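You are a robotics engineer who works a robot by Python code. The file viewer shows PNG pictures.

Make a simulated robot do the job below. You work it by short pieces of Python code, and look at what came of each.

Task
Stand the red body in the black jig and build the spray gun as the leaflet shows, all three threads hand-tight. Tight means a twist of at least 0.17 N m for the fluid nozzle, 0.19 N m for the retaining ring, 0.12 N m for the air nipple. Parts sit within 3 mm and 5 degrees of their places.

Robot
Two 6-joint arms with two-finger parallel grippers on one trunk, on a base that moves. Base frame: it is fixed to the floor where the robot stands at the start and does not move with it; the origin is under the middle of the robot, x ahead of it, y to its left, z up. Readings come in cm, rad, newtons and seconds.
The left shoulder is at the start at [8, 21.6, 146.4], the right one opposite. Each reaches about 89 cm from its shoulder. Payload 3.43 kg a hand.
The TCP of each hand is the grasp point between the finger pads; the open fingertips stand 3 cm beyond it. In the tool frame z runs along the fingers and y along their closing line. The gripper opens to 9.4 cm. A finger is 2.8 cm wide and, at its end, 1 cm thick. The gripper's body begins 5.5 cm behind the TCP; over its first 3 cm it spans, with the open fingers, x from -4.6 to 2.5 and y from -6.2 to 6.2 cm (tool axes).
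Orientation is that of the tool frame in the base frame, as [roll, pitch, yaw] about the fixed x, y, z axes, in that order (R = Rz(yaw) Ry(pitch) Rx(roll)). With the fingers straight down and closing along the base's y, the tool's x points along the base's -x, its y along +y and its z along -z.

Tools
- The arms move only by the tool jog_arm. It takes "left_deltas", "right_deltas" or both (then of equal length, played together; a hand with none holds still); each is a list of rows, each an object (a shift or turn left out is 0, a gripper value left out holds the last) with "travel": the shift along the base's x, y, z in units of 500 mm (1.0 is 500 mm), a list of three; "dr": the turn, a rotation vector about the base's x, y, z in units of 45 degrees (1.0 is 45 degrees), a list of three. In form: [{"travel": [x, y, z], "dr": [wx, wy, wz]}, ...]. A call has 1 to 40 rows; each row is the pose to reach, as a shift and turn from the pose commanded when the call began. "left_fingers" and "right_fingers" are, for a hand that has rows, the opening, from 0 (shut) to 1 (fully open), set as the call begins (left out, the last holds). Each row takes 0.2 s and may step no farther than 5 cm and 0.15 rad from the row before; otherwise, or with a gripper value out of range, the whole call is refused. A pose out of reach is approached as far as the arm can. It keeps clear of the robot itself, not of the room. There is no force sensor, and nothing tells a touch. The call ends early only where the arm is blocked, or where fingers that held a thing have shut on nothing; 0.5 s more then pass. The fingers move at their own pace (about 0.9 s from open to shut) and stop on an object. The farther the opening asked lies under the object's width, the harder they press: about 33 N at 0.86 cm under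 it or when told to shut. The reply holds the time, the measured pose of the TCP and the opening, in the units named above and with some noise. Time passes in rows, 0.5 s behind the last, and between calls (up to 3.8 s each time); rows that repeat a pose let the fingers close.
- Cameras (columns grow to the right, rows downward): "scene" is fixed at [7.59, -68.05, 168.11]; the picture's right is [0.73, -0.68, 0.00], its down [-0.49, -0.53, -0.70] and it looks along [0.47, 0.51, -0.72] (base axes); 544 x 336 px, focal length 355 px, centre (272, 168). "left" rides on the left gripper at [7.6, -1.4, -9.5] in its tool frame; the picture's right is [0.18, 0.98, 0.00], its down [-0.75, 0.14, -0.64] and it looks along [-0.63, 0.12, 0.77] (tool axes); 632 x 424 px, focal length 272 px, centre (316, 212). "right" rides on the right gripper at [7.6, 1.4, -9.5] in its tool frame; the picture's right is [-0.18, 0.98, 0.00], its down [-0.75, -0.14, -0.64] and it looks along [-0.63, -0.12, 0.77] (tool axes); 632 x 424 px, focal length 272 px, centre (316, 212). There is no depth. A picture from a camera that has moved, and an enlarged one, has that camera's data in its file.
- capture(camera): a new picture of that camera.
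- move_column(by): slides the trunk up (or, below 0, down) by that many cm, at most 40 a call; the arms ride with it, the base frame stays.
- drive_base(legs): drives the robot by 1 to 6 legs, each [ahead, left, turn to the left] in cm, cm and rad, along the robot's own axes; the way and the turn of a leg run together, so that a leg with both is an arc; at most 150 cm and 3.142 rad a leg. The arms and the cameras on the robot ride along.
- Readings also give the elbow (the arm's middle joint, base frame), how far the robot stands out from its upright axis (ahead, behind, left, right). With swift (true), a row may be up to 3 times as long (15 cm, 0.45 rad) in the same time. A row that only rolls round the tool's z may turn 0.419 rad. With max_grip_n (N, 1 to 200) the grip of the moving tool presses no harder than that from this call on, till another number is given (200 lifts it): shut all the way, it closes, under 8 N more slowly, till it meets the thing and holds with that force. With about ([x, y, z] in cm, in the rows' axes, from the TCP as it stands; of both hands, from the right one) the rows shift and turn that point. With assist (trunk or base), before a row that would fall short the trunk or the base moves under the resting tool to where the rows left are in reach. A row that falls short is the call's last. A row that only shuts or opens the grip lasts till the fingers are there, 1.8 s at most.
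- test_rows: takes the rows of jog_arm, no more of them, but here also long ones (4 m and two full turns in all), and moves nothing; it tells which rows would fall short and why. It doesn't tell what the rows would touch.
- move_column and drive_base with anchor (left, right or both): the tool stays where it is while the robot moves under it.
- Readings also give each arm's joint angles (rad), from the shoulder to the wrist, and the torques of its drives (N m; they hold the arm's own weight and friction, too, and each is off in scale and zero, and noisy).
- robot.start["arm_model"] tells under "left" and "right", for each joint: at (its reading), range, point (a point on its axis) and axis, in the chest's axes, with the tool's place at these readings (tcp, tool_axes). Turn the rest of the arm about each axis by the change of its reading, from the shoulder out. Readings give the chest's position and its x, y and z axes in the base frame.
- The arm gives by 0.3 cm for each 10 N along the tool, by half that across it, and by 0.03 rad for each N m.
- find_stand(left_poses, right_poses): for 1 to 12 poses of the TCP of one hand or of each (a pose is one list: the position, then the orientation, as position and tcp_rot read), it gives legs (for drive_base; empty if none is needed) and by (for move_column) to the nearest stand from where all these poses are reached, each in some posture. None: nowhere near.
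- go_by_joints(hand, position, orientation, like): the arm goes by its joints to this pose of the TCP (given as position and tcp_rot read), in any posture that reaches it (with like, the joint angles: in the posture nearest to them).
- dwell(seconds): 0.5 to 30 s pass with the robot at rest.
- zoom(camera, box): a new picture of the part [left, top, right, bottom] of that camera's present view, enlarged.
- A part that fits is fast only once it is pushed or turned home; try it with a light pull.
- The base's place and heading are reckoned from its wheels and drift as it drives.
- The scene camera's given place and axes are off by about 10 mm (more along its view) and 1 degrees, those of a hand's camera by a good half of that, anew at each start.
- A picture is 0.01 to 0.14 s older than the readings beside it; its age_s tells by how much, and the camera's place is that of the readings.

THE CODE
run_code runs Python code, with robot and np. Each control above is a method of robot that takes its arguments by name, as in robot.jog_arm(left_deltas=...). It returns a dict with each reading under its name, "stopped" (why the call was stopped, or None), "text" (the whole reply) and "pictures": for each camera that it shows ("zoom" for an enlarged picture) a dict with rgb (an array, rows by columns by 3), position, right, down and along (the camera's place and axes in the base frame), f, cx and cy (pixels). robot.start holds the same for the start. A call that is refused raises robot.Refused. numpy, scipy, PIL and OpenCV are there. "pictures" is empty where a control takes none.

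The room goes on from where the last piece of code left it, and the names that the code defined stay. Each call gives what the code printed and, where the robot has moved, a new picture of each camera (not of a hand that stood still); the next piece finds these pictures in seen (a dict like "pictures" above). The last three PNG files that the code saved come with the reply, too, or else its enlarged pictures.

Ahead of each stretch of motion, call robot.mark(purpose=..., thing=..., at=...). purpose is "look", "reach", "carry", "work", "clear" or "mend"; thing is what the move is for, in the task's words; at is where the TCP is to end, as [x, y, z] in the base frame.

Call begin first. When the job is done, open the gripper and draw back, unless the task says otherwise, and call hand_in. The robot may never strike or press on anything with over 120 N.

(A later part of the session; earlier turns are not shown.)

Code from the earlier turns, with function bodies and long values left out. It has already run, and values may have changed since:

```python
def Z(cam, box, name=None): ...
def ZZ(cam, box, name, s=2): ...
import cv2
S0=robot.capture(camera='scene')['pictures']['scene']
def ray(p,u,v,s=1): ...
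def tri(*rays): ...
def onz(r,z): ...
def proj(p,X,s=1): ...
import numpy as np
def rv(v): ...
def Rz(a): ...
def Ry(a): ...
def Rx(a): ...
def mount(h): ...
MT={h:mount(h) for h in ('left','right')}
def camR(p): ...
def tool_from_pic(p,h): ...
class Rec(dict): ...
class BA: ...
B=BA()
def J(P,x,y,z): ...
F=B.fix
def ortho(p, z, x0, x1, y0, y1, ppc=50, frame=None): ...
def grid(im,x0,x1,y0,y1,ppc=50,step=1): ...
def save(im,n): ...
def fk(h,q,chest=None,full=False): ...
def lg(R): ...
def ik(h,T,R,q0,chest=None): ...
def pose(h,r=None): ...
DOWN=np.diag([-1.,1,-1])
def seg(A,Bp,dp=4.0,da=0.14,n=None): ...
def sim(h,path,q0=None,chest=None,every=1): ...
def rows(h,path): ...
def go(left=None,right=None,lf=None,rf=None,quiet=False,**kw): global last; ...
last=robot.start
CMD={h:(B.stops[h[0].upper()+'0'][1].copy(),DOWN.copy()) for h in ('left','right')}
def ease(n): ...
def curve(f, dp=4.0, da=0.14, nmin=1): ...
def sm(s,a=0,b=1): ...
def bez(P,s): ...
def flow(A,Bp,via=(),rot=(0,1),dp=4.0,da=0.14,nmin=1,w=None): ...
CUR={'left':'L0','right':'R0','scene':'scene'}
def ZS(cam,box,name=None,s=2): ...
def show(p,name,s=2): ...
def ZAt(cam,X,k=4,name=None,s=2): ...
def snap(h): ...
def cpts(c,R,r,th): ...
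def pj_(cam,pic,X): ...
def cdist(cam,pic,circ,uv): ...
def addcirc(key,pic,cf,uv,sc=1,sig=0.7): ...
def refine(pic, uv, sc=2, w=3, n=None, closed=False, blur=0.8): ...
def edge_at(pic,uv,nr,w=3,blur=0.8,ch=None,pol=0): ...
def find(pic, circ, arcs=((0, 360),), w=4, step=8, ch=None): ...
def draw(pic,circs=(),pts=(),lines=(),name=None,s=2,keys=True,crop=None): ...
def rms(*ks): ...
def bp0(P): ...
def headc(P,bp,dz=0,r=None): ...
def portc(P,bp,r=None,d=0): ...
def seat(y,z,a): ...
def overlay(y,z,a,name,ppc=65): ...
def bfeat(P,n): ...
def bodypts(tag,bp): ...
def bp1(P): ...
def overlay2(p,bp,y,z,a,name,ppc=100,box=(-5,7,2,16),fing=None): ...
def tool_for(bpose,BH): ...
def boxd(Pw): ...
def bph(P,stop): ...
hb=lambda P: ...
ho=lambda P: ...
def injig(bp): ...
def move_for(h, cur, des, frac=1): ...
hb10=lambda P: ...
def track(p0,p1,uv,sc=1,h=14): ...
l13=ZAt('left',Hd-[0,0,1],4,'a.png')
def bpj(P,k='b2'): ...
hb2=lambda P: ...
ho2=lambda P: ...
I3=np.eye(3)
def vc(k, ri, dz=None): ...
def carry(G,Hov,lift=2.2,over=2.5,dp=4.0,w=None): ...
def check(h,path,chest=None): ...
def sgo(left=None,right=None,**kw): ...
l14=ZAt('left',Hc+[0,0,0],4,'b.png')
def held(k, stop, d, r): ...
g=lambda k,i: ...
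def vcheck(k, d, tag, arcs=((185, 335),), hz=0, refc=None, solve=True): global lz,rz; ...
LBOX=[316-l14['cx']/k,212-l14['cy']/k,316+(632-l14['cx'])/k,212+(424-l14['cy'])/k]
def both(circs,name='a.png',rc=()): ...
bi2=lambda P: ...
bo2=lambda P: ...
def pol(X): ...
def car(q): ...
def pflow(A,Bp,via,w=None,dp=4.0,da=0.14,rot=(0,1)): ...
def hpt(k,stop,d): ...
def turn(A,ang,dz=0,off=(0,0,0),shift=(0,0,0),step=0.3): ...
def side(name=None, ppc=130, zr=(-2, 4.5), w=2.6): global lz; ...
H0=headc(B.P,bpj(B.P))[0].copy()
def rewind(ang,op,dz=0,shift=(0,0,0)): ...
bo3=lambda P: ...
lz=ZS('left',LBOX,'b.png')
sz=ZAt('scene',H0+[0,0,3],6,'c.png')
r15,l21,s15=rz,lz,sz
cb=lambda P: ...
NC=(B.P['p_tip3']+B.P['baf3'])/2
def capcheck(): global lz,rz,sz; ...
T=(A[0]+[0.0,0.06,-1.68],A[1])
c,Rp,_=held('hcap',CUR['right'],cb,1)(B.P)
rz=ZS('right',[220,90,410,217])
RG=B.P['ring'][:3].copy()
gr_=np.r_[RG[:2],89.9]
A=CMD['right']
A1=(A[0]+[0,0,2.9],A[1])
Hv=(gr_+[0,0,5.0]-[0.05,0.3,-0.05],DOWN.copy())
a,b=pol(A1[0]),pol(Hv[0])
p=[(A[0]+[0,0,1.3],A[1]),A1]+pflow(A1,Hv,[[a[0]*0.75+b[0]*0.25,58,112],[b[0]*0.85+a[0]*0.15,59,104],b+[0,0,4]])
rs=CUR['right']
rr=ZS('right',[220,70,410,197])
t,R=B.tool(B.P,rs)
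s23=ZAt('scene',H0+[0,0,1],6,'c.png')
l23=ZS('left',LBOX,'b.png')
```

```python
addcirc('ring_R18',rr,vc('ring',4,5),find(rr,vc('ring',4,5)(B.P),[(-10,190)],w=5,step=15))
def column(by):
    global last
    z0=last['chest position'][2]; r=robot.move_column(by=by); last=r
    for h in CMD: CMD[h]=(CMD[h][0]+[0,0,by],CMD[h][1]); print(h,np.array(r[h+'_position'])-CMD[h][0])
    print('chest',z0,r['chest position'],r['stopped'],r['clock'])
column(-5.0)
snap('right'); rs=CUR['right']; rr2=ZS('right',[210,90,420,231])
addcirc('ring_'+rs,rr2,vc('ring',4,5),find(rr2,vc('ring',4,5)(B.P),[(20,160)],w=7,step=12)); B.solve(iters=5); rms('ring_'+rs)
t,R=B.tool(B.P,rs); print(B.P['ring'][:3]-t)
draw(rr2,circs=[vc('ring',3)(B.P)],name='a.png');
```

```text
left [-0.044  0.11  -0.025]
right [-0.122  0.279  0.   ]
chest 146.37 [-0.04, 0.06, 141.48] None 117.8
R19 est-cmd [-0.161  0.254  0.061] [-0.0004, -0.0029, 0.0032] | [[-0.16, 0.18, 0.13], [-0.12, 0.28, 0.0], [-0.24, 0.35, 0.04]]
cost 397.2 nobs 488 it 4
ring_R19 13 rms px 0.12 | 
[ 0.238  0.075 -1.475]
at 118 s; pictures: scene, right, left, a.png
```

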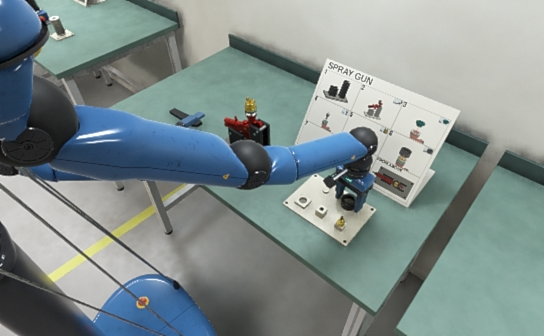

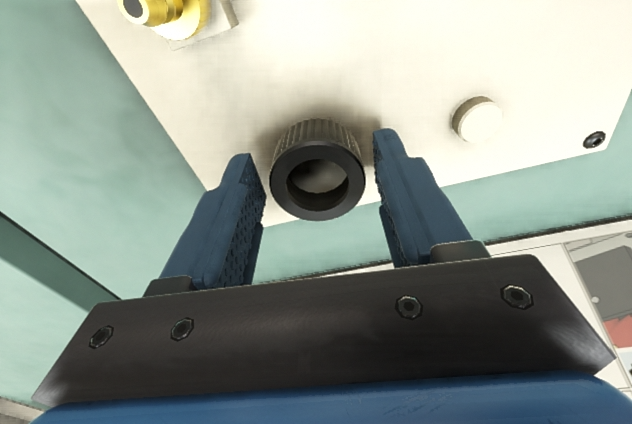

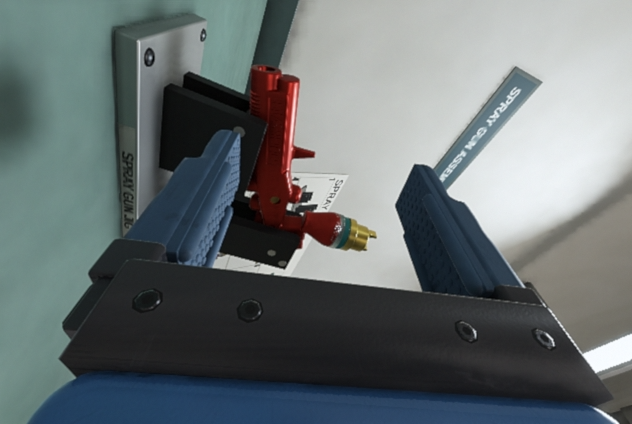

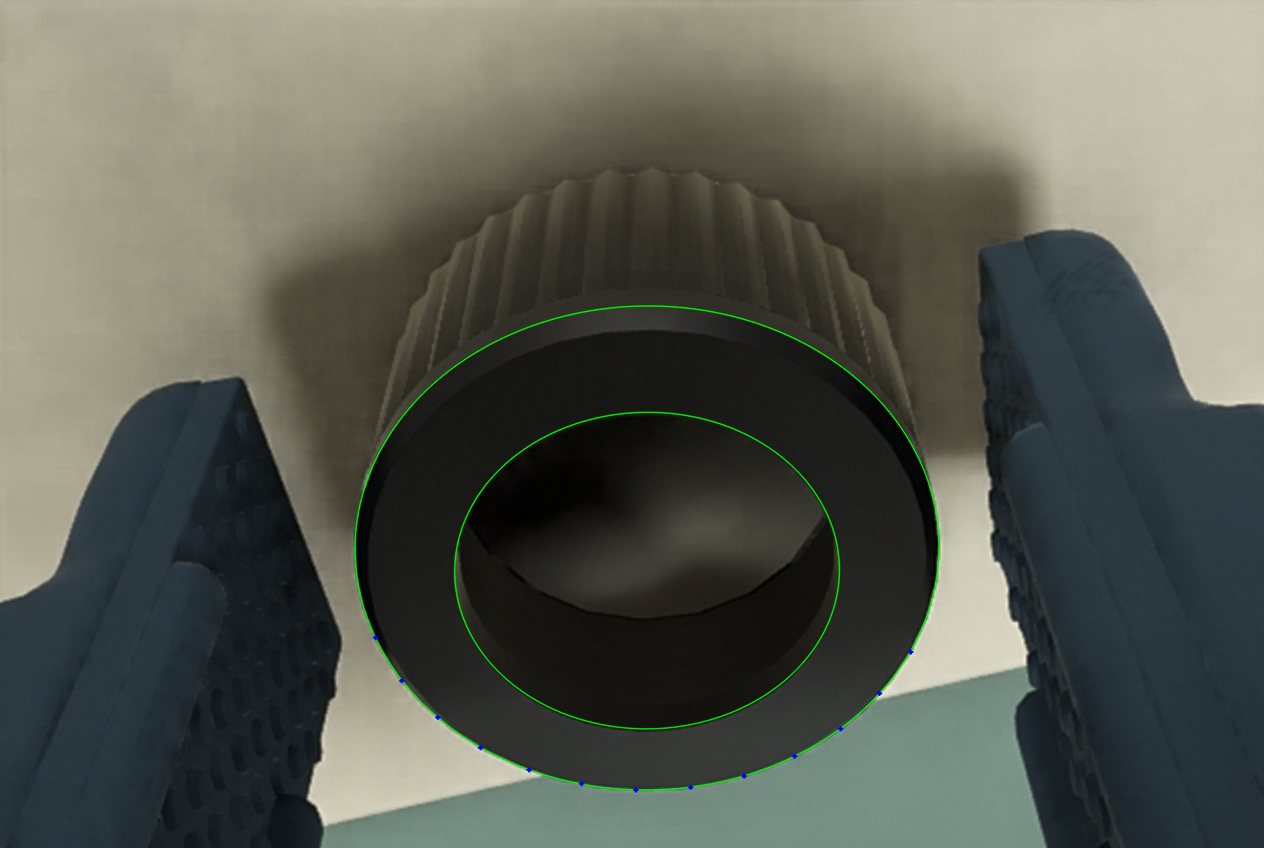

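```python
A=CMD['right']; G=(A[0]+[0.16,0.04,0],A[1]); go(right=[G],rf=0,max_grip_n=14)
assert 4.2<last['right_grip_width']<5.0
robot.mark(purpose='carry',thing='retaining ring',at=(H0+[0,0,4]).tolist())
column(8.0)
A1=CMD['right']; Hov=(np.r_[H0[:2]-[0.05,0.33],112.3],Rz(3.22)@DOWN); a,b=pol(A1[0]),pol(Hov[0])
p=pflow(A1,Hov,[a+[0.03,-0.5,6],[a[0]*0.7+b[0]*0.3,58,111.5],[a[0]*0.3+b[0]*0.7,57.8,112.9]],w=[0,0,3.22]); print(len(p),check('right',p))
sgo(right=p)
snap('right'); snap('left'); rz=ZS('right',[210,70,420,211+20],'a.png'); lz=ZAt('left',H0+[0,0,1.5],3.6,'b.png'); sz=ZAt('scene',H0+[0,0,4],6,'c.png')
```

```text
right t=119.0 [ 66.32 -33.92  89.87] dp [-0.172  0.149 -0.08 ] dr [-0.0004, -0.003, 0.0026] w 4.54 q [0.208, 0.815, 0.0, 0.592, -0.002, -1.405, -0.209] tq [0.02, 21.58, 0.06, 6.2, 0.12, 0.21, 0.03] chest 141.48
left [-0.034  0.09  -0.115]
right [-0.042  0.099  0.01 ]
chest 141.48 [0.04, -0.06, 149.39] None 120.4
25 (np.float64(0.05239655849453739), np.float64(7.708909850404185e-06), array([-0.413,  0.71 ,  0.   ,  1.245,  0.   , -1.955, -2.807]))
right t=125.9 [ 60.43   1.6  112.15] dp [ 0.004  0.214 -0.15 ] dr [-0.0006, -0.0, -0.0014] w 4.51 q [-0.415, 0.709, 0.0, 1.244, 0.0, -1.953, -2.801] tq [0.84, 20.59, 0.16, 6.74, 0.25, 0.21, 0.09] chest 149.38
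R20 est-cmd [-0.057  0.218 -0.173] [-0.0004, 0.0003, -0.0026] | [[-0.14, 0.28, -0.24], [0.0, 0.21, -0.15], [-0.02, 0.11, -0.08]]
L24 est-cmd [-0.064  0.104 -0.049] [0.0007, 0.0021, -0.0035] | [[-0.15, 0.12, -0.06], [-0.02, 0.11, -0.08], [0.03, 0.07, 0.06]]
at 126 s; pictures: scene, right, left, a.png, b.png, c.png
```

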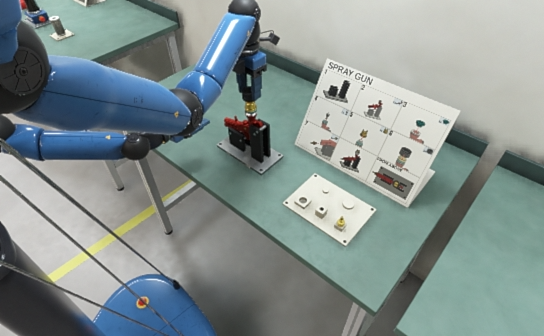

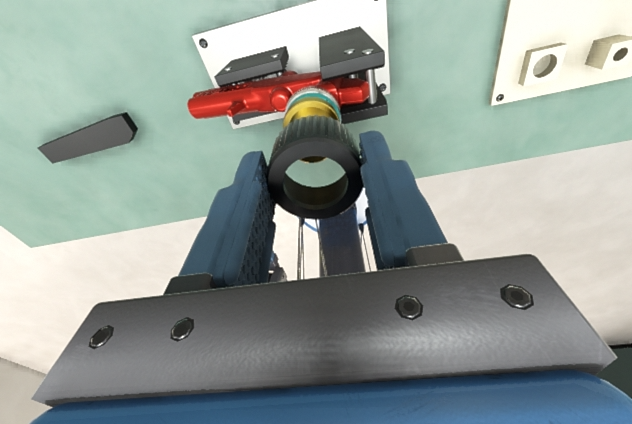

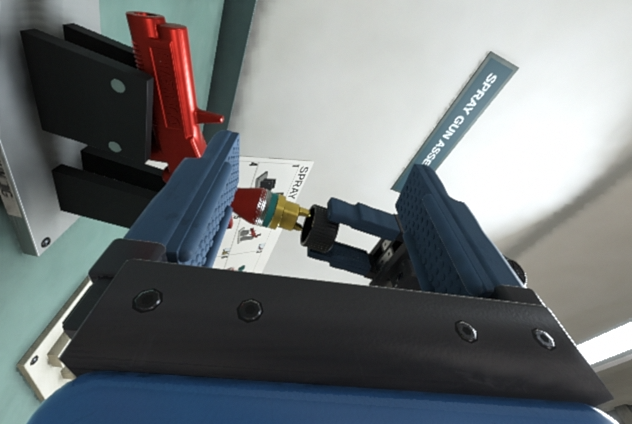

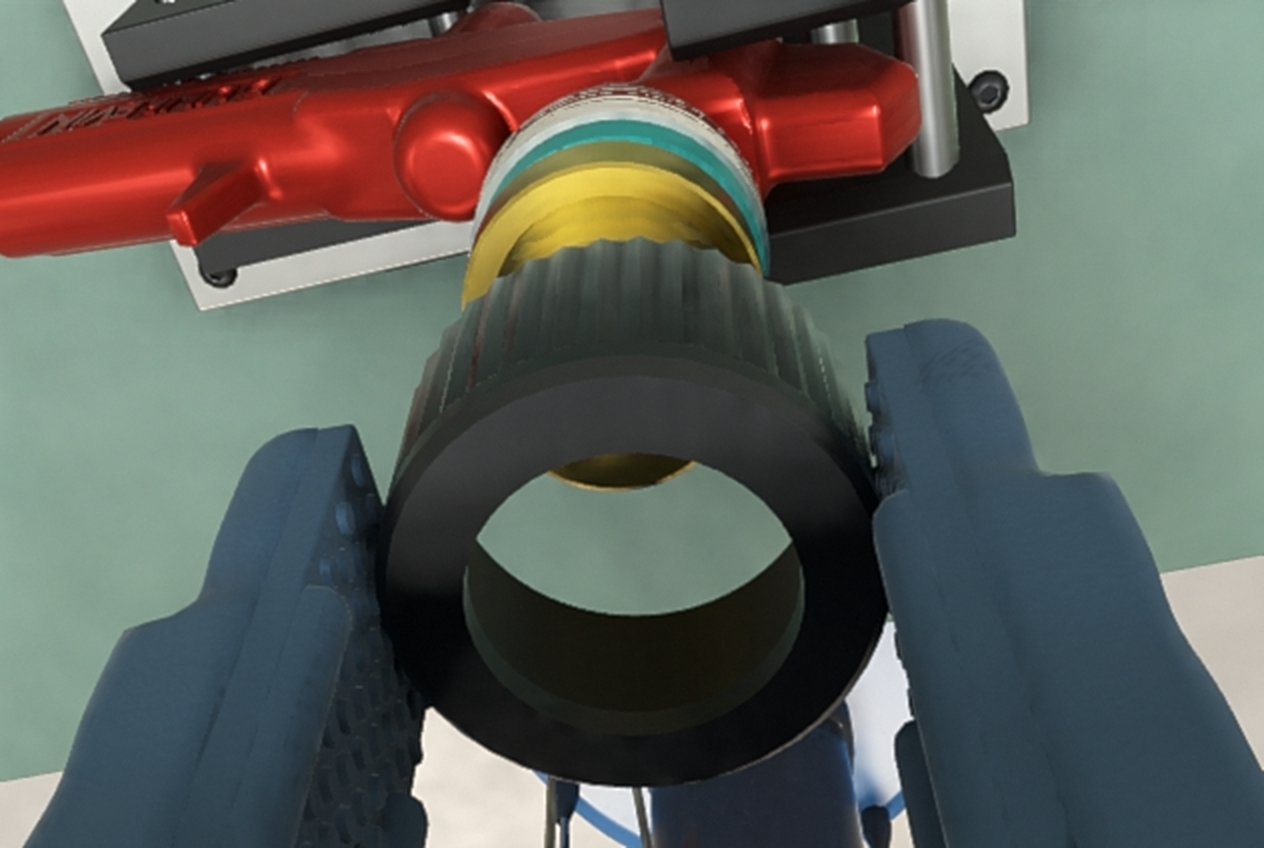

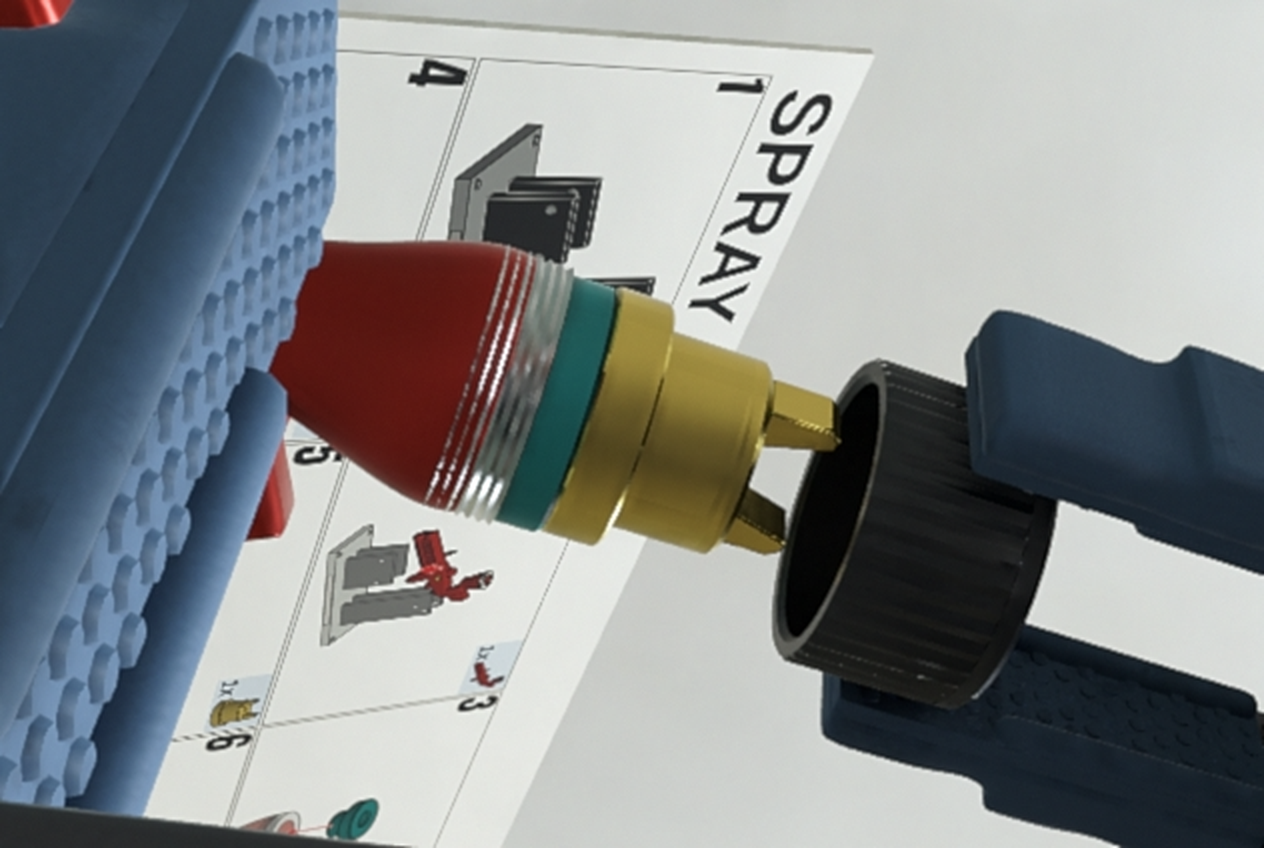

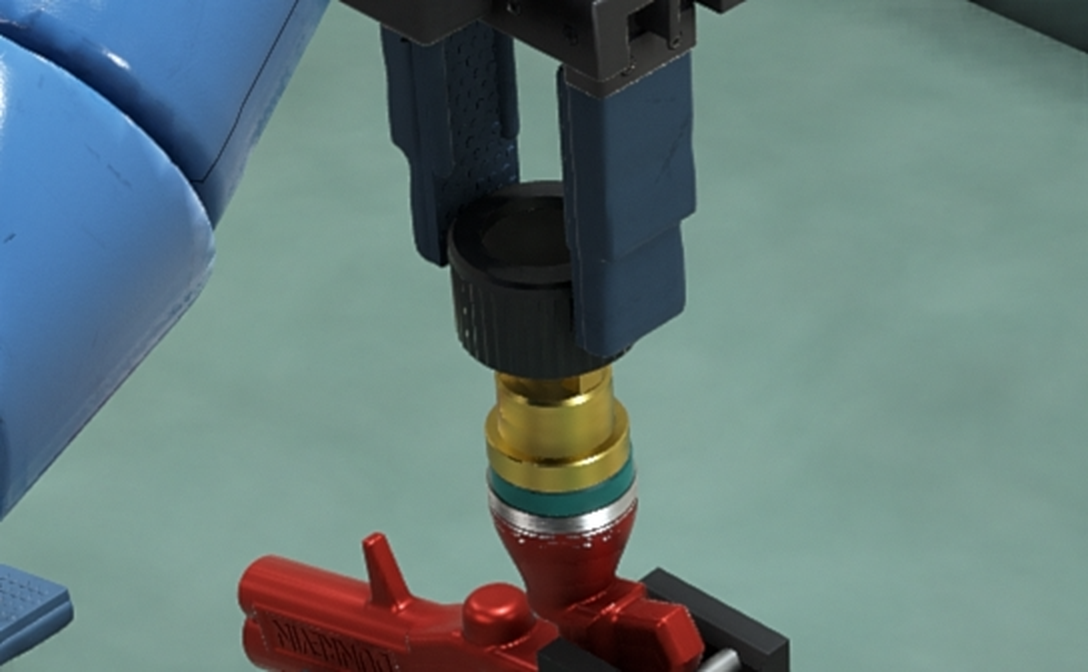

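```python
r20,l24,s24=rz,lz,sz
B.par('hring',[0,0,1.42,0,0],[0.2,0.03,0.1,0.005,0.015]); B.par('gring',[2.65,1.95],[0.05,1])
addcirc('hr_i',r20,held('hring','R20',0,g('ring',3)),refine(r20,[(481,532),(505,497),(540,472),(720,472),(765,502),(789,533)],w=3))
addcirc('hr_o',r20,held('hring','R20',0.09,g('ring',4)),refine(r20,[(432,712),(470,745),(500,761),(530,772),(590,785),(620,786)],w=3))
addcirc('hr_l',l24,held('hring','R20',g('gring',0),g('gring',1)),refine(l24,[(874,383),(881,410),(876,460),(860,520),(835,580),(810,622),(793,634),(783,610),(784,570),(797,510),(815,460),(850,400)],w=2))
B.par('cap2',H0+[0,0,3.03]); c2=lambda r,d:(lambda P:(P['cap2']+[0,0,d(P) if callable(d) else d],I3,r(P) if callable(r) else r))
B.pts['cap2']=lambda P:P['cap2']; B.add(s23,2,'cap2',541,273,sig=1)
addcirc('c2_l23',l23,c2(g('cap',5),g('cap',6)),[(728,320),(729,345),(723,380),(710,425),(692,480),(671,525),(655,555),(643,574)],2,1)
addcirc('c2_l24',l24,c2(g('cap',5),g('cap',6)),[(620,290),(617,315),(608,355),(595,400),(580,447),(562,492),(545,528)],2,1)
B.free('capc',H0+[0,0,2]); B.extra['capc']=lambda P:(P['p_capc'][:2]-P['cap2'][:2])/0.003
B.add(l24,2,'capc',(720+660)/2,(346+539)/2,sig=1.5); B.add(l23,2,'capc',(835+770)/2,(378+588)/2,sig=1.5)
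addcirc('c2_r',r20,c2(g('cap',5),g('cap',6)),refine(r20,[(500,193),(530,165),(570,146),(615,139),(660,146),(700,166),(730,195),(750,230)],w=3))
B.add(l23,2,'pin3N',*track(l14,l23,(160,696),2,20))
B.free('leafc',[88.65,-2.54,111.4])
for p_,uv in ((l13,(963,36)),(l14,(890,18)),(l23,(894,18)),(l24,(873,50))): B.add(p_,2,'leafc',*uv,sig=2)
B.add(S0,3,'leafc',981,176,sig=2)
l24b=ZS('left',[0,0,260,175])
for n in ('pin0N','pin1N'):
    f=lambda P,n=n:(B.X(n,None,P),Rz(P['jig'][3])@Ry(np.pi/2),0.4); addcirc(n+'24',l24b,f,find(l24b,f(B.P),w=4,step=30),1,1)
for n,uv in dict(tNoRT=(1016,235),sNoLT=(204,275)).items(): B.add(r20,2,n,*uv,sig=2.5)
f=held('hring','R20',g('gring',0),2.29); addcirc('hr_s',s24,f,find(s24,f(B.P),[(75,160)],w=3,step=10))
B.solve(iters=7); B.show('hring','gring','cap2','n_R20','n_L24'); rms('hr_i','hr_o','hr_l','hr_s','c2_l23','c2_l24','c2_r','pin0N24','pin1N24')
c,Rp,_=f(B.P); print('ring bottom - cap top',c-B.P['cap2'],'- head',c-H0,Rp[:,2])
draw(l24,circs=[(H0,I3,1.89)],name='a.png',crop=(400,200,1100,750));
```

```text
cost 466.9 nobs 510 it 6
hring [-0.049, 0.0099, 1.4223, -0.0031, 0.0031] +- [0.0189, 0.0087, 0.0292, 0.0034, 0.0044]
gring [2.6461, 1.9193] +- [0.0327, 0.0177]
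cap2 [60.4692, 1.8025, 106.5561] +- [0.0177, 0.017, 0.0217]
n_R20 [0.0217, -0.0206, -0.0012, -0.0, 0.0003, -0.0001] +- [0.0219, 0.019, 0.0292, 0.0009, 0.0009, 0.001]
n_L24 [0.0475, 0.0415, 0.0092, -0.0, -0.0005, 0.0002] +- [0.0244, 0.0198, 0.0187, 0.0008, 0.0008, 0.0009]
hr_i 6 rms px 0.19 | hr_o 6 rms px 0.18 | hr_l 12 rms px 1.17 | hr_s 10 rms px 0.28 | c2_l23 8 rms px 1.25 | c2_l24 7 rms px 0.86 | c2_r 8 rms px 0.62 | pin0N24 12 rms px 0.32 | pin1N24 12 rms px 0.29 | 
ring bottom - cap top [-0.12  -0.243  1.502] - head [-0.127 -0.156  4.556] [ 0.003 -0.003 -1.   ]
at 126 s; pictures: a.png
```

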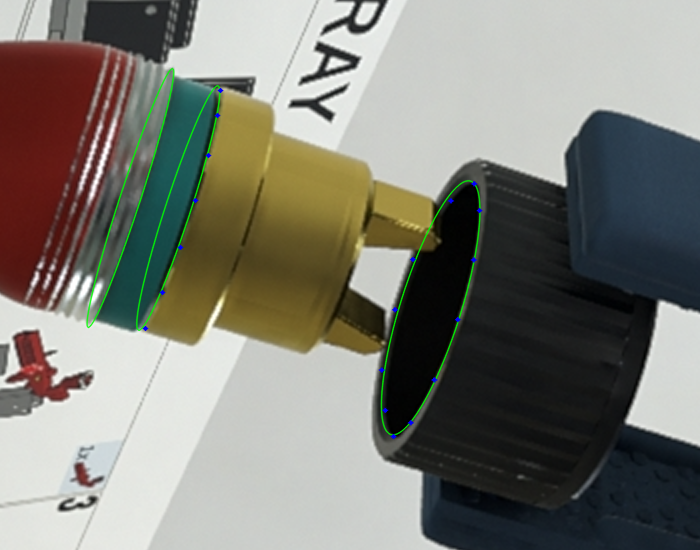

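```python
k=l24['f']/272; LB2=[316-l24['cx']/k,212-l24['cy']/k,316+(632-l24['cx'])/k,212+(424-l24['cy'])/k]
def tie(ref,pic,n,uv,h=8,sig=2):
    q=proj(F(pic),B.X(n),2)[0]; g0=cv2.cvtColor(ref['rgb'],cv2.COLOR_RGB2GRAY); g1=cv2.cvtColor(pic['rgb'],cv2.COLOR_RGB2GRAY)
    q1,s_,e=cv2.calcOpticalFlowPyrLK(g0,g1,np.float32([[(np.array(uv)+.5)/2-.5]]),np.float32([[(q+.5)/2-.5]]),winSize=(2*h+1,2*h+1),maxLevel=1,flags=cv2.OPTFLOW_USE_INITIAL_FLOW)
    q1=(q1[0,0]+.5)*2-.5; print(n,q,q1)
    if q1.min()>16 and np.abs(q1-q).max()<15: B.add(pic,2,n,*q1,sig=sig)
def ringcheck():
    global rz,lz,sz
    snap('right'); snap('left'); rs=CUR['right']; rz=ZS('right',[210,70,420,231]); lz=ZS('left',LB2); sz=ZAt('scene',H0+[0,0,4],6)
    tie(l24,lz,'leafc',(873,50)); tie(r20,rz,'tNoRT',(1016,235))
    f=held('hring',rs,g('gring',0),2.29); addcirc('hr_s'+rs,sz,f,find(sz,f(B.P),[(75,160)],w=3,step=10))
    B.solve(iters=5); c,Rp,_=f(B.P); print('ring bottom - cap top',c-B.P['cap2'],'- head',c-H0,Rp[:,2]); rms('hr_s'+rs)
    save(np.hstack([draw(rz,crop=(330,100,930,800)),draw(lz,circs=[f(B.P)],crop=(400,100,1000,800)),np.pad(draw(sz,crop=(390,0,730,672)),((0,28),(0,0),(0,0)))]),'a.png')
A=CMD['right']; T=(A[0]+[0.07,0.14,-2.3],A[1])
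sgo(right=flow(A,T,via=[A[0]+[0.07,0.14,-0.2]],dp=0.55)); ringcheck()
```

```text
right t=127.3 [ 60.4    1.7  110.04] dp [-0.096  0.174  0.04 ] dr [-0.0027, 0.0018, -0.0064] w 4.51 q [-0.419, 0.695, 0.0, 1.201, 0.0, -1.895, -2.796] tq [0.14, 20.43, 0.42, 6.98, 0.18, 0.11, -0.03] chest 149.38
R21 est-cmd [-0.141  0.21   0.026] [-0.0012, 0.0011, -0.0059] | [[-0.21, 0.25, -0.02], [-0.1, 0.17, 0.04], [-0.09, 0.2, 0.09]]
L25 est-cmd [-0.064  0.098 -0.049] [0.0007, 0.0021, -0.0035] | [[-0.15, 0.11, -0.06], [-0.02, 0.11, -0.08], [0.03, 0.06, 0.06]]
leafc [873.522  49.922] [873.284  49.928]
tNoRT [1057.466  288.167] [1062.549  287.653]
cost 468.3 nobs 514 it 4
ring bottom - cap top [-0.193 -0.066 -0.669] - head [-0.198  0.02   2.385] [ 0.001 -0.003 -1.   ]
hr_sR21 10 rms px 0.27 |
at 127 s; pictures: scene, right, a.png
```

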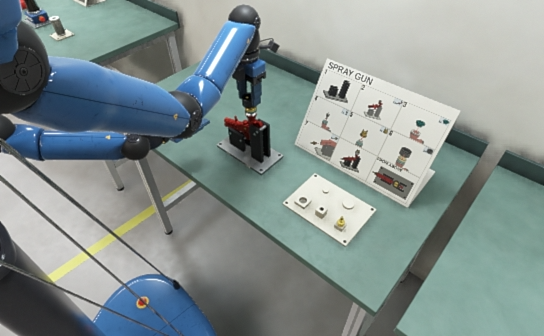

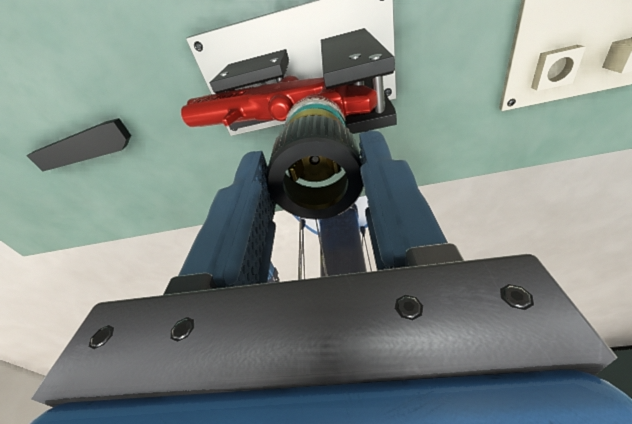

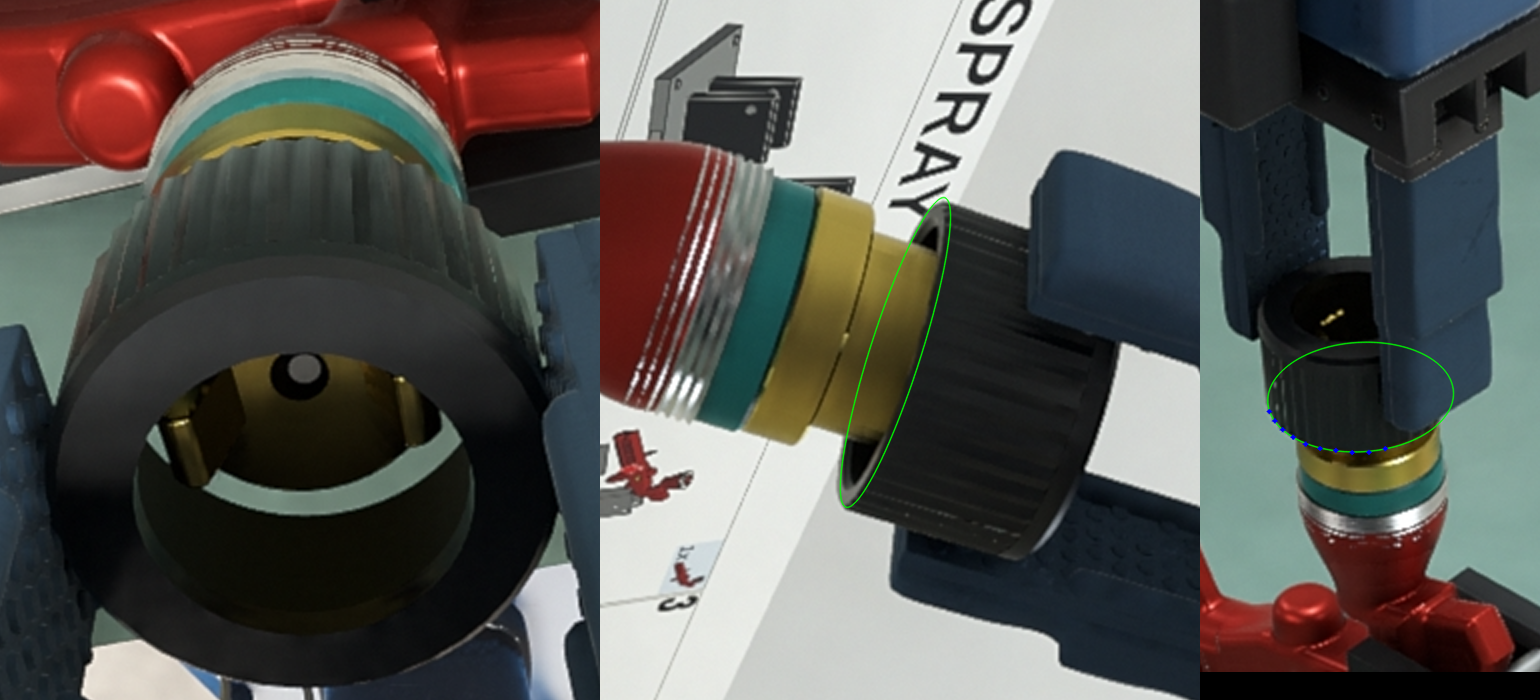

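```python
A=CMD['right']; T=(A[0]+[0.14,0.04,-0.8],A[1])
sgo(right=[(A[0]+[0.12,0.03,-0.25],A[1]),(A[0]+[0.14,0.04,-0.55],A[1]),T]); ringcheck()
```

```text
right t=128.2 [ 60.62   1.9  109.24] dp [-0.016  0.334  0.04 ] dr [-0.0027, 0.0018, -0.0064] w 4.51 q [-0.417, 0.698, 0.0, 1.169, 0.0, -1.868, -2.796] tq [-0.15, 19.96, 0.12, 7.47, 0.13, 0.15, 0.01] chest 149.38
R22 est-cmd [0.027 0.274 0.036] [-0.0014, 0.0021, -0.0057] | [[0.07, 0.28, 0.02], [-0.02, 0.33, 0.04], [0.02, 0.15, 0.06]]
L26 est-cmd [-0.058  0.098 -0.049] [0.0007, 0.0021, -0.0035] | [[-0.15, 0.11, -0.07], [-0.01, 0.11, -0.08], [0.04, 0.06, 0.06]]
leafc [873.585  49.981] [872.577  50.302]
tNoRT [1077.05   331.518] [1077.332  330.552]
cost 469.2 nobs 518 it 4
ring bottom - cap top [ 0.105 -0.001 -1.467] - head [0.101 0.086 1.585] [ 0.    -0.004 -1.   ]
hr_sR22 10 rms px 0.20 |
at 128 s; pictures: scene, right, a.png
```

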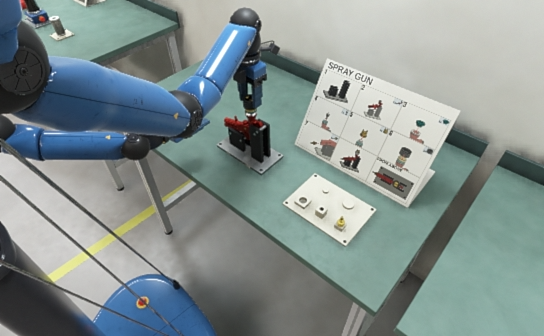

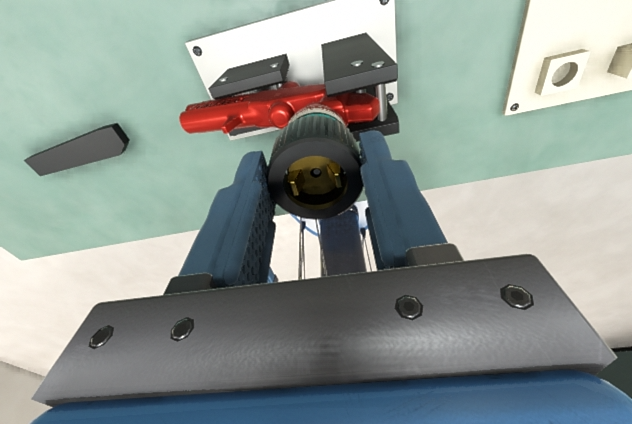

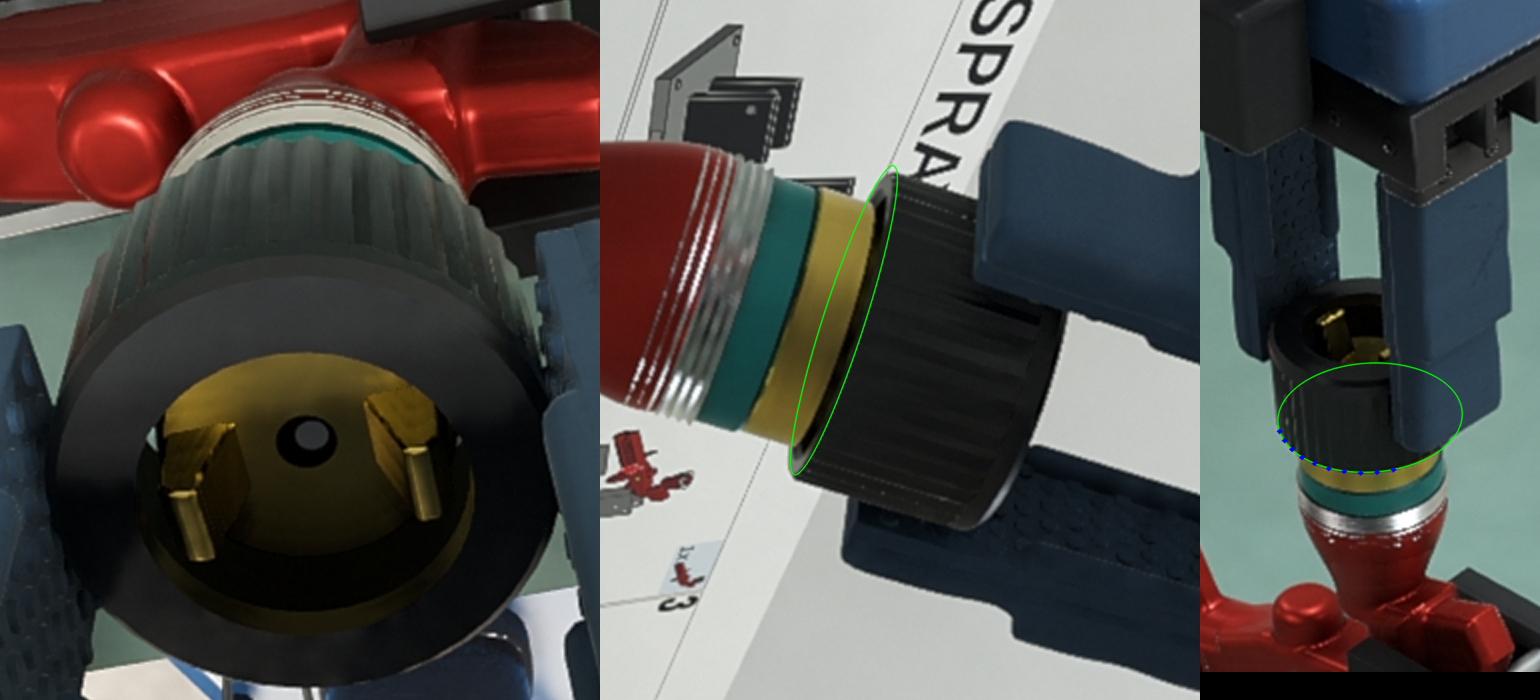

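```python
def side2(name=None,ppc=110,zr=(-2,4.6),w=3.0):
    global lz
    lz=ZS('left',LB2); q=track(l24,lz,(873,50),2,10); f=dict(F(l24)); f['rgb']=lz['rgb']; f['cx']+=(q[0]-873)/2*1.5; f['cy']+=(q[1]-50)/2*1.5
    d=H0-f['position']; d[2]=0; d/=np.linalg.norm(d); u=np.cross(d,[0,0,1])
    a=(np.arange(int(2*w*ppc))+.5)/ppc-w; z=zr[1]-(np.arange(int((zr[1]-zr[0])*ppc))+.5)/ppc; Aa,Zz=np.meshgrid(a,z)
    uv=proj(f,H0+Aa.reshape(-1,1)*u+Zz.reshape(-1,1)*[0,0,1]).astype(np.float32).reshape(Aa.shape+(2,))
    im=cv2.remap(lz['rgb'],uv[...,0],uv[...,1],cv2.INTER_CUBIC)
    for zt in np.arange(np.ceil(zr[0]),zr[1],0.5):
        v=int((zr[1]-zt)*ppc); cv2.line(im,(0,v),(25,v),(0,0,255),1); cv2.line(im,(int(w*ppc)-6,v),(int(w*ppc)+6,v),(0,255,0),1); cv2.putText(im,'%g'%zt,(2,v-2),0,0.45,(0,0,255),1)
    if name: save(im,name)
    return im
def duo(name='a.png'):
    global rz
    s_=side2(); rz=ZS('right',[210,70,420,231]); r_=cv2.resize((255*(rz['rgb']/255.)**0.7).astype(np.uint8),None,fx=2,fy=2,interpolation=cv2.INTER_CUBIC)[100:100+s_.shape[0],280:1000]
    save(np.hstack([s_,r_]),name)
A=CMD['right']; T=(A[0]+[-0.04,-0.03,-1.78],A[1])
sgo(right=flow(A,T,via=[A[0]+[-0.04,-0.03,-0.2]],dp=0.3))
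snap('right'); print(held('hring',CUR['right'],g('gring',0),2.29)(B.P)[0]-H0); duo()
```

```text
right t=129.8 [ 60.47   1.82 107.33] dp [-0.126  0.284 -0.09 ] dr [-0.0007, 0.0019, -0.0064] w 4.51 q [-0.417, 0.682, 0.0, 1.138, 0.002, -1.822, -2.796] tq [0.31, 20.9, 0.67, 7.48, 0.29, 0.22, -0.05] chest 149.38
R23 est-cmd [-0.14   0.257 -0.089] [-0.0002, 0.0023, -0.0059] | [[-0.15, 0.3, -0.1], [-0.13, 0.28, -0.09], [-0.14, 0.12, -0.06]]
[-0.086  0.057 -0.285]
at 130 s; pictures: scene, right, a.png
```

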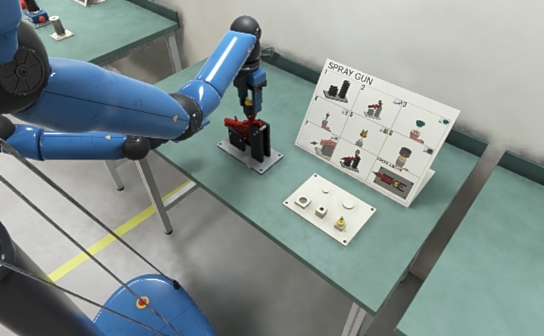

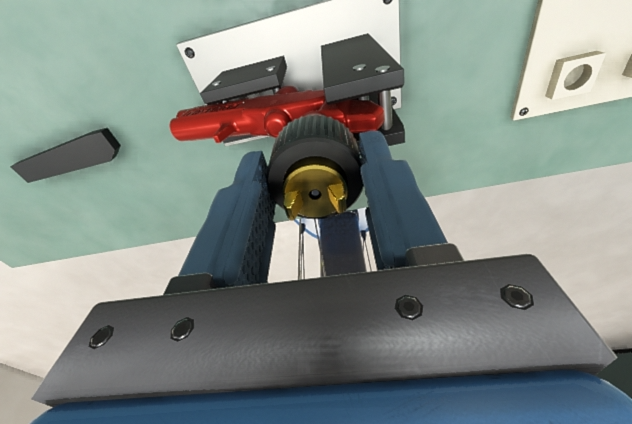

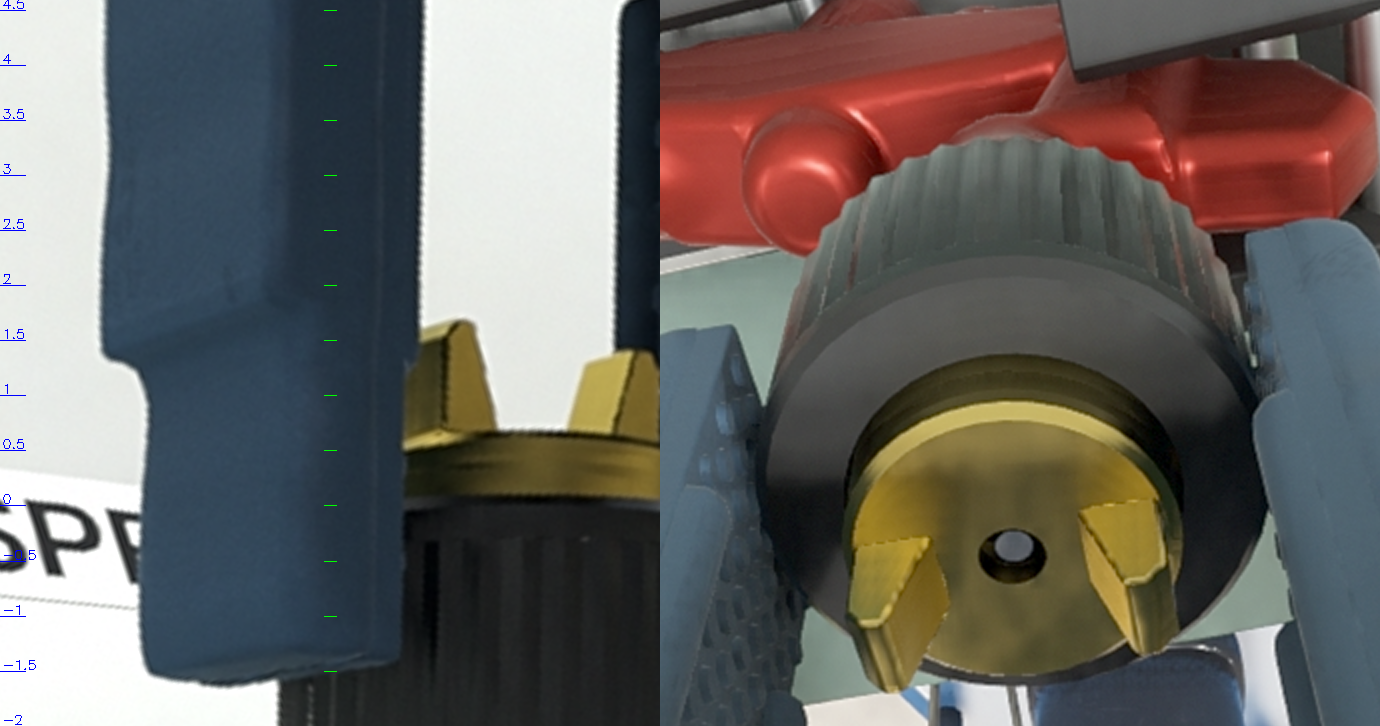

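```python
def track(p0,p1,uv,sc=1,h=14,m=10):
    u,v=np.round((np.array(uv)+.5)/sc-.5).astype(int)
    g0=np.pad(cv2.cvtColor(p0['rgb'],cv2.COLOR_RGB2GRAY),60,'edge'); g1=np.pad(cv2.cvtColor(p1['rgb'],cv2.COLOR_RGB2GRAY),60,'edge'); u+=60; v+=60
    r=cv2.matchTemplate(g1[v-h-m:v+h+m+1,u-h-m:u+h+m+1],g0[v-h:v+h+1,u-h:u+h+1],cv2.TM_CCOEFF_NORMED)
    j,i=np.unravel_index(np.argmax(r[1:-1,1:-1]),(2*m-1,2*m-1)); j+=1;i+=1
    sub=lambda a,b,c:0.5*(a-c)/(a-2*b+c-1e-9)
    return np.array(uv)+sc*np.array([i-m+sub(*r[j,i-1:i+2]),j-m+sub(*r[j-1:j+2,i])])
A=CMD['right']; sgo(right=seg(A,(A[0]+[0.02,-0.01,-0.3],A[1]),n=2))
snap('right'); print(held('hring',CUR['right'],g('gring',0),2.29)(B.P)[0]-H0); duo()
```

```text
right t=130.2 [ 60.49   1.82 107.33] dp [-0.126  0.294  0.21 ] dr [-0.0007, 0.0019, -0.0064] w 4.51 q [-0.417, 0.684, 0.0, 1.134, 0.002, -1.819, -2.798] tq [0.01, 18.84, 0.65, 5.92, 0.26, 0.43, 0.01] chest 149.39
R24 est-cmd [-0.134  0.276  0.212] [-0.0001, 0.0017, -0.0055] | [[-0.14, 0.31, 0.2], [-0.13, 0.29, 0.21], [-0.13, 0.18, 0.23]]
[-0.057  0.067 -0.285]
at 130 s; pictures: scene, a.png
```

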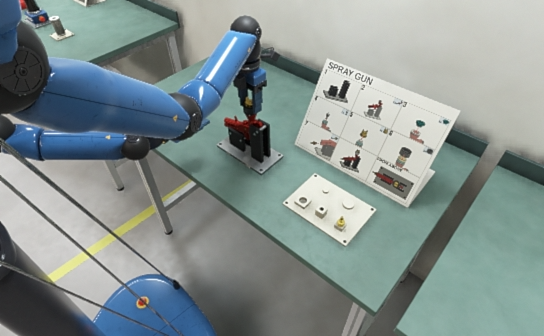

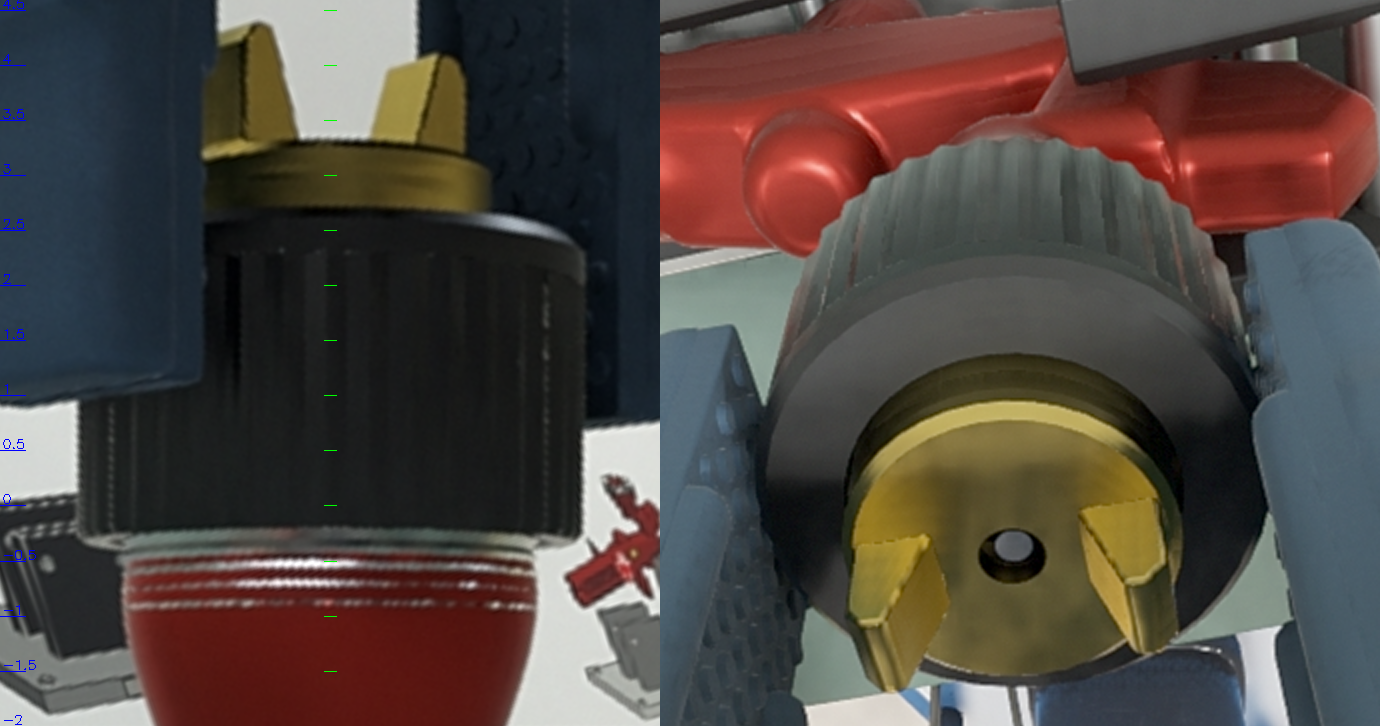

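```python
robot.mark(purpose='work',thing='retaining ring',at=(H0+[0,0,3.3]).tolist())
sgo(right=turn(CMD['right'],-2.4,-0.07,off=(-0.05,0,0),shift=(0.03,-0.02,0))); duo()
```

```text
right t=132.6 [ 60.56   1.61 107.26] dp [-0.002  0.145  0.21 ] dr [-0.0003, 0.0011, 0.0016] w 4.51 q [-0.417, 0.684, 0.0, 1.131, 0.0, -1.817, -0.403] tq [-0.12, 17.73, 0.07, 5.98, 0.17, 0.46, 0.09] chest 149.48
at 133 s; pictures: scene, right, a.png
```

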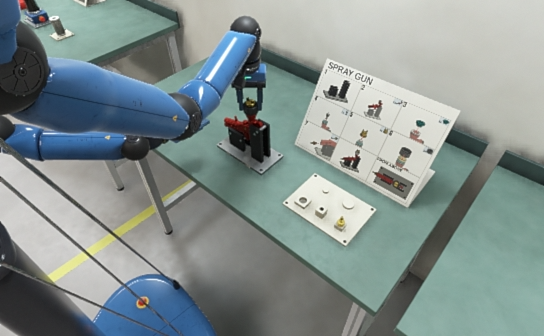

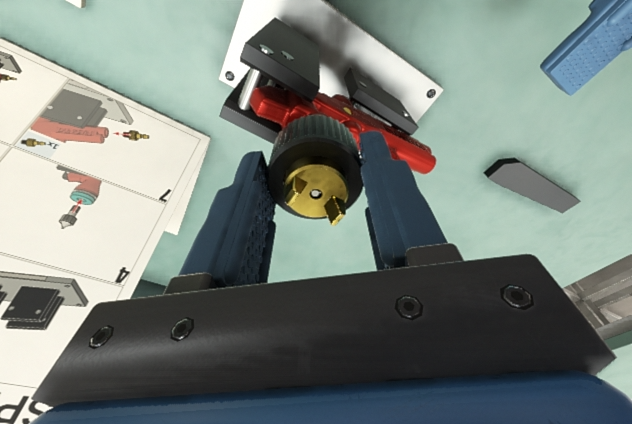

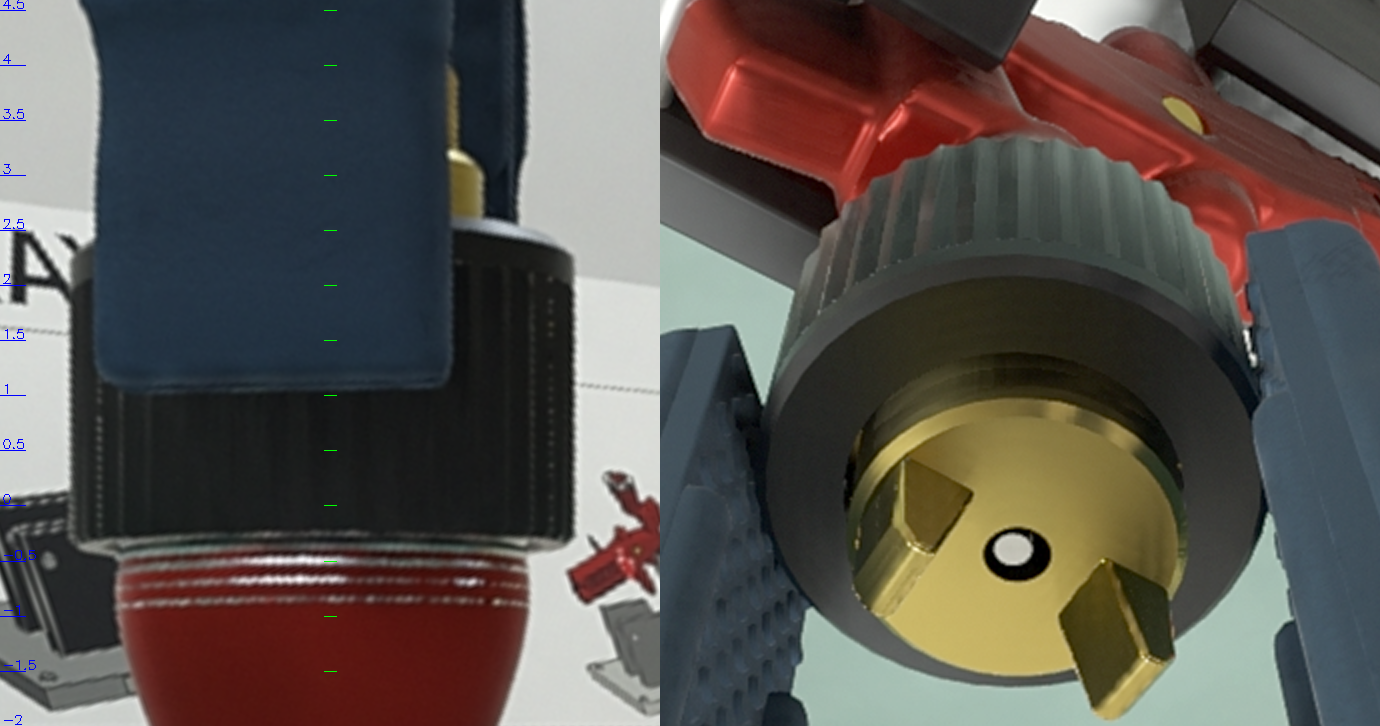

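```python
def nowpic(p,h='right'):
    # calibrated camera from the picture's own pose, without a new stop
    t,R=tool_from_pic(p,h); o=t+R@(MT[h][0]+B.P[h+'_t']); Rc_=R@MT[h][1]@rv(B.P[h+'_r']); return dict(p,position=o,right=Rc_[:,0],down=Rc_[:,1],along=Rc_[:,2])
def capview(p,ppc=110,w=2.0):
    im=ortho(nowpic(p),0,-w,w,-w,w,ppc,frame=(B.P['cap2'],Rz(B.P['jig'][3])))
    for x in (-0.33,0.33): cv2.line(im,(0,int((w-x)*ppc)),(im.shape[1],int((w-x)*ppc)),(0,0,255),1)
    return im
a=onz(ray(nowpic(rz),972-380,596,2),106.55); b=onz(ray(nowpic(rz),1104-380,660,2),106.55); print(np.degrees(np.arctan2(-(b-a)[0],(b-a)[1])))
cv0=capview(rz)
sgo(right=turn(CMD['right'],-3.22,-0.08,off=(-0.05,0,0))); duo(); save(np.hstack([cv0,capview(rz)]),'b.png')
```

```text
5.776961972598785
right t=135.5 [ 60.62   1.85 107.05] dp [-0.013  0.314  0.08 ] dr [-0.0032, 0.0011, -0.0026] w 4.5 q [-0.419, 0.686, 0.0, 1.124, -0.002, -1.812, 2.82] tq [1.25, 19.02, 0.49, 6.38, 0.02, 0.14, 0.0] chest 149.38
at 135 s; pictures: scene, right, a.png, b.png
```

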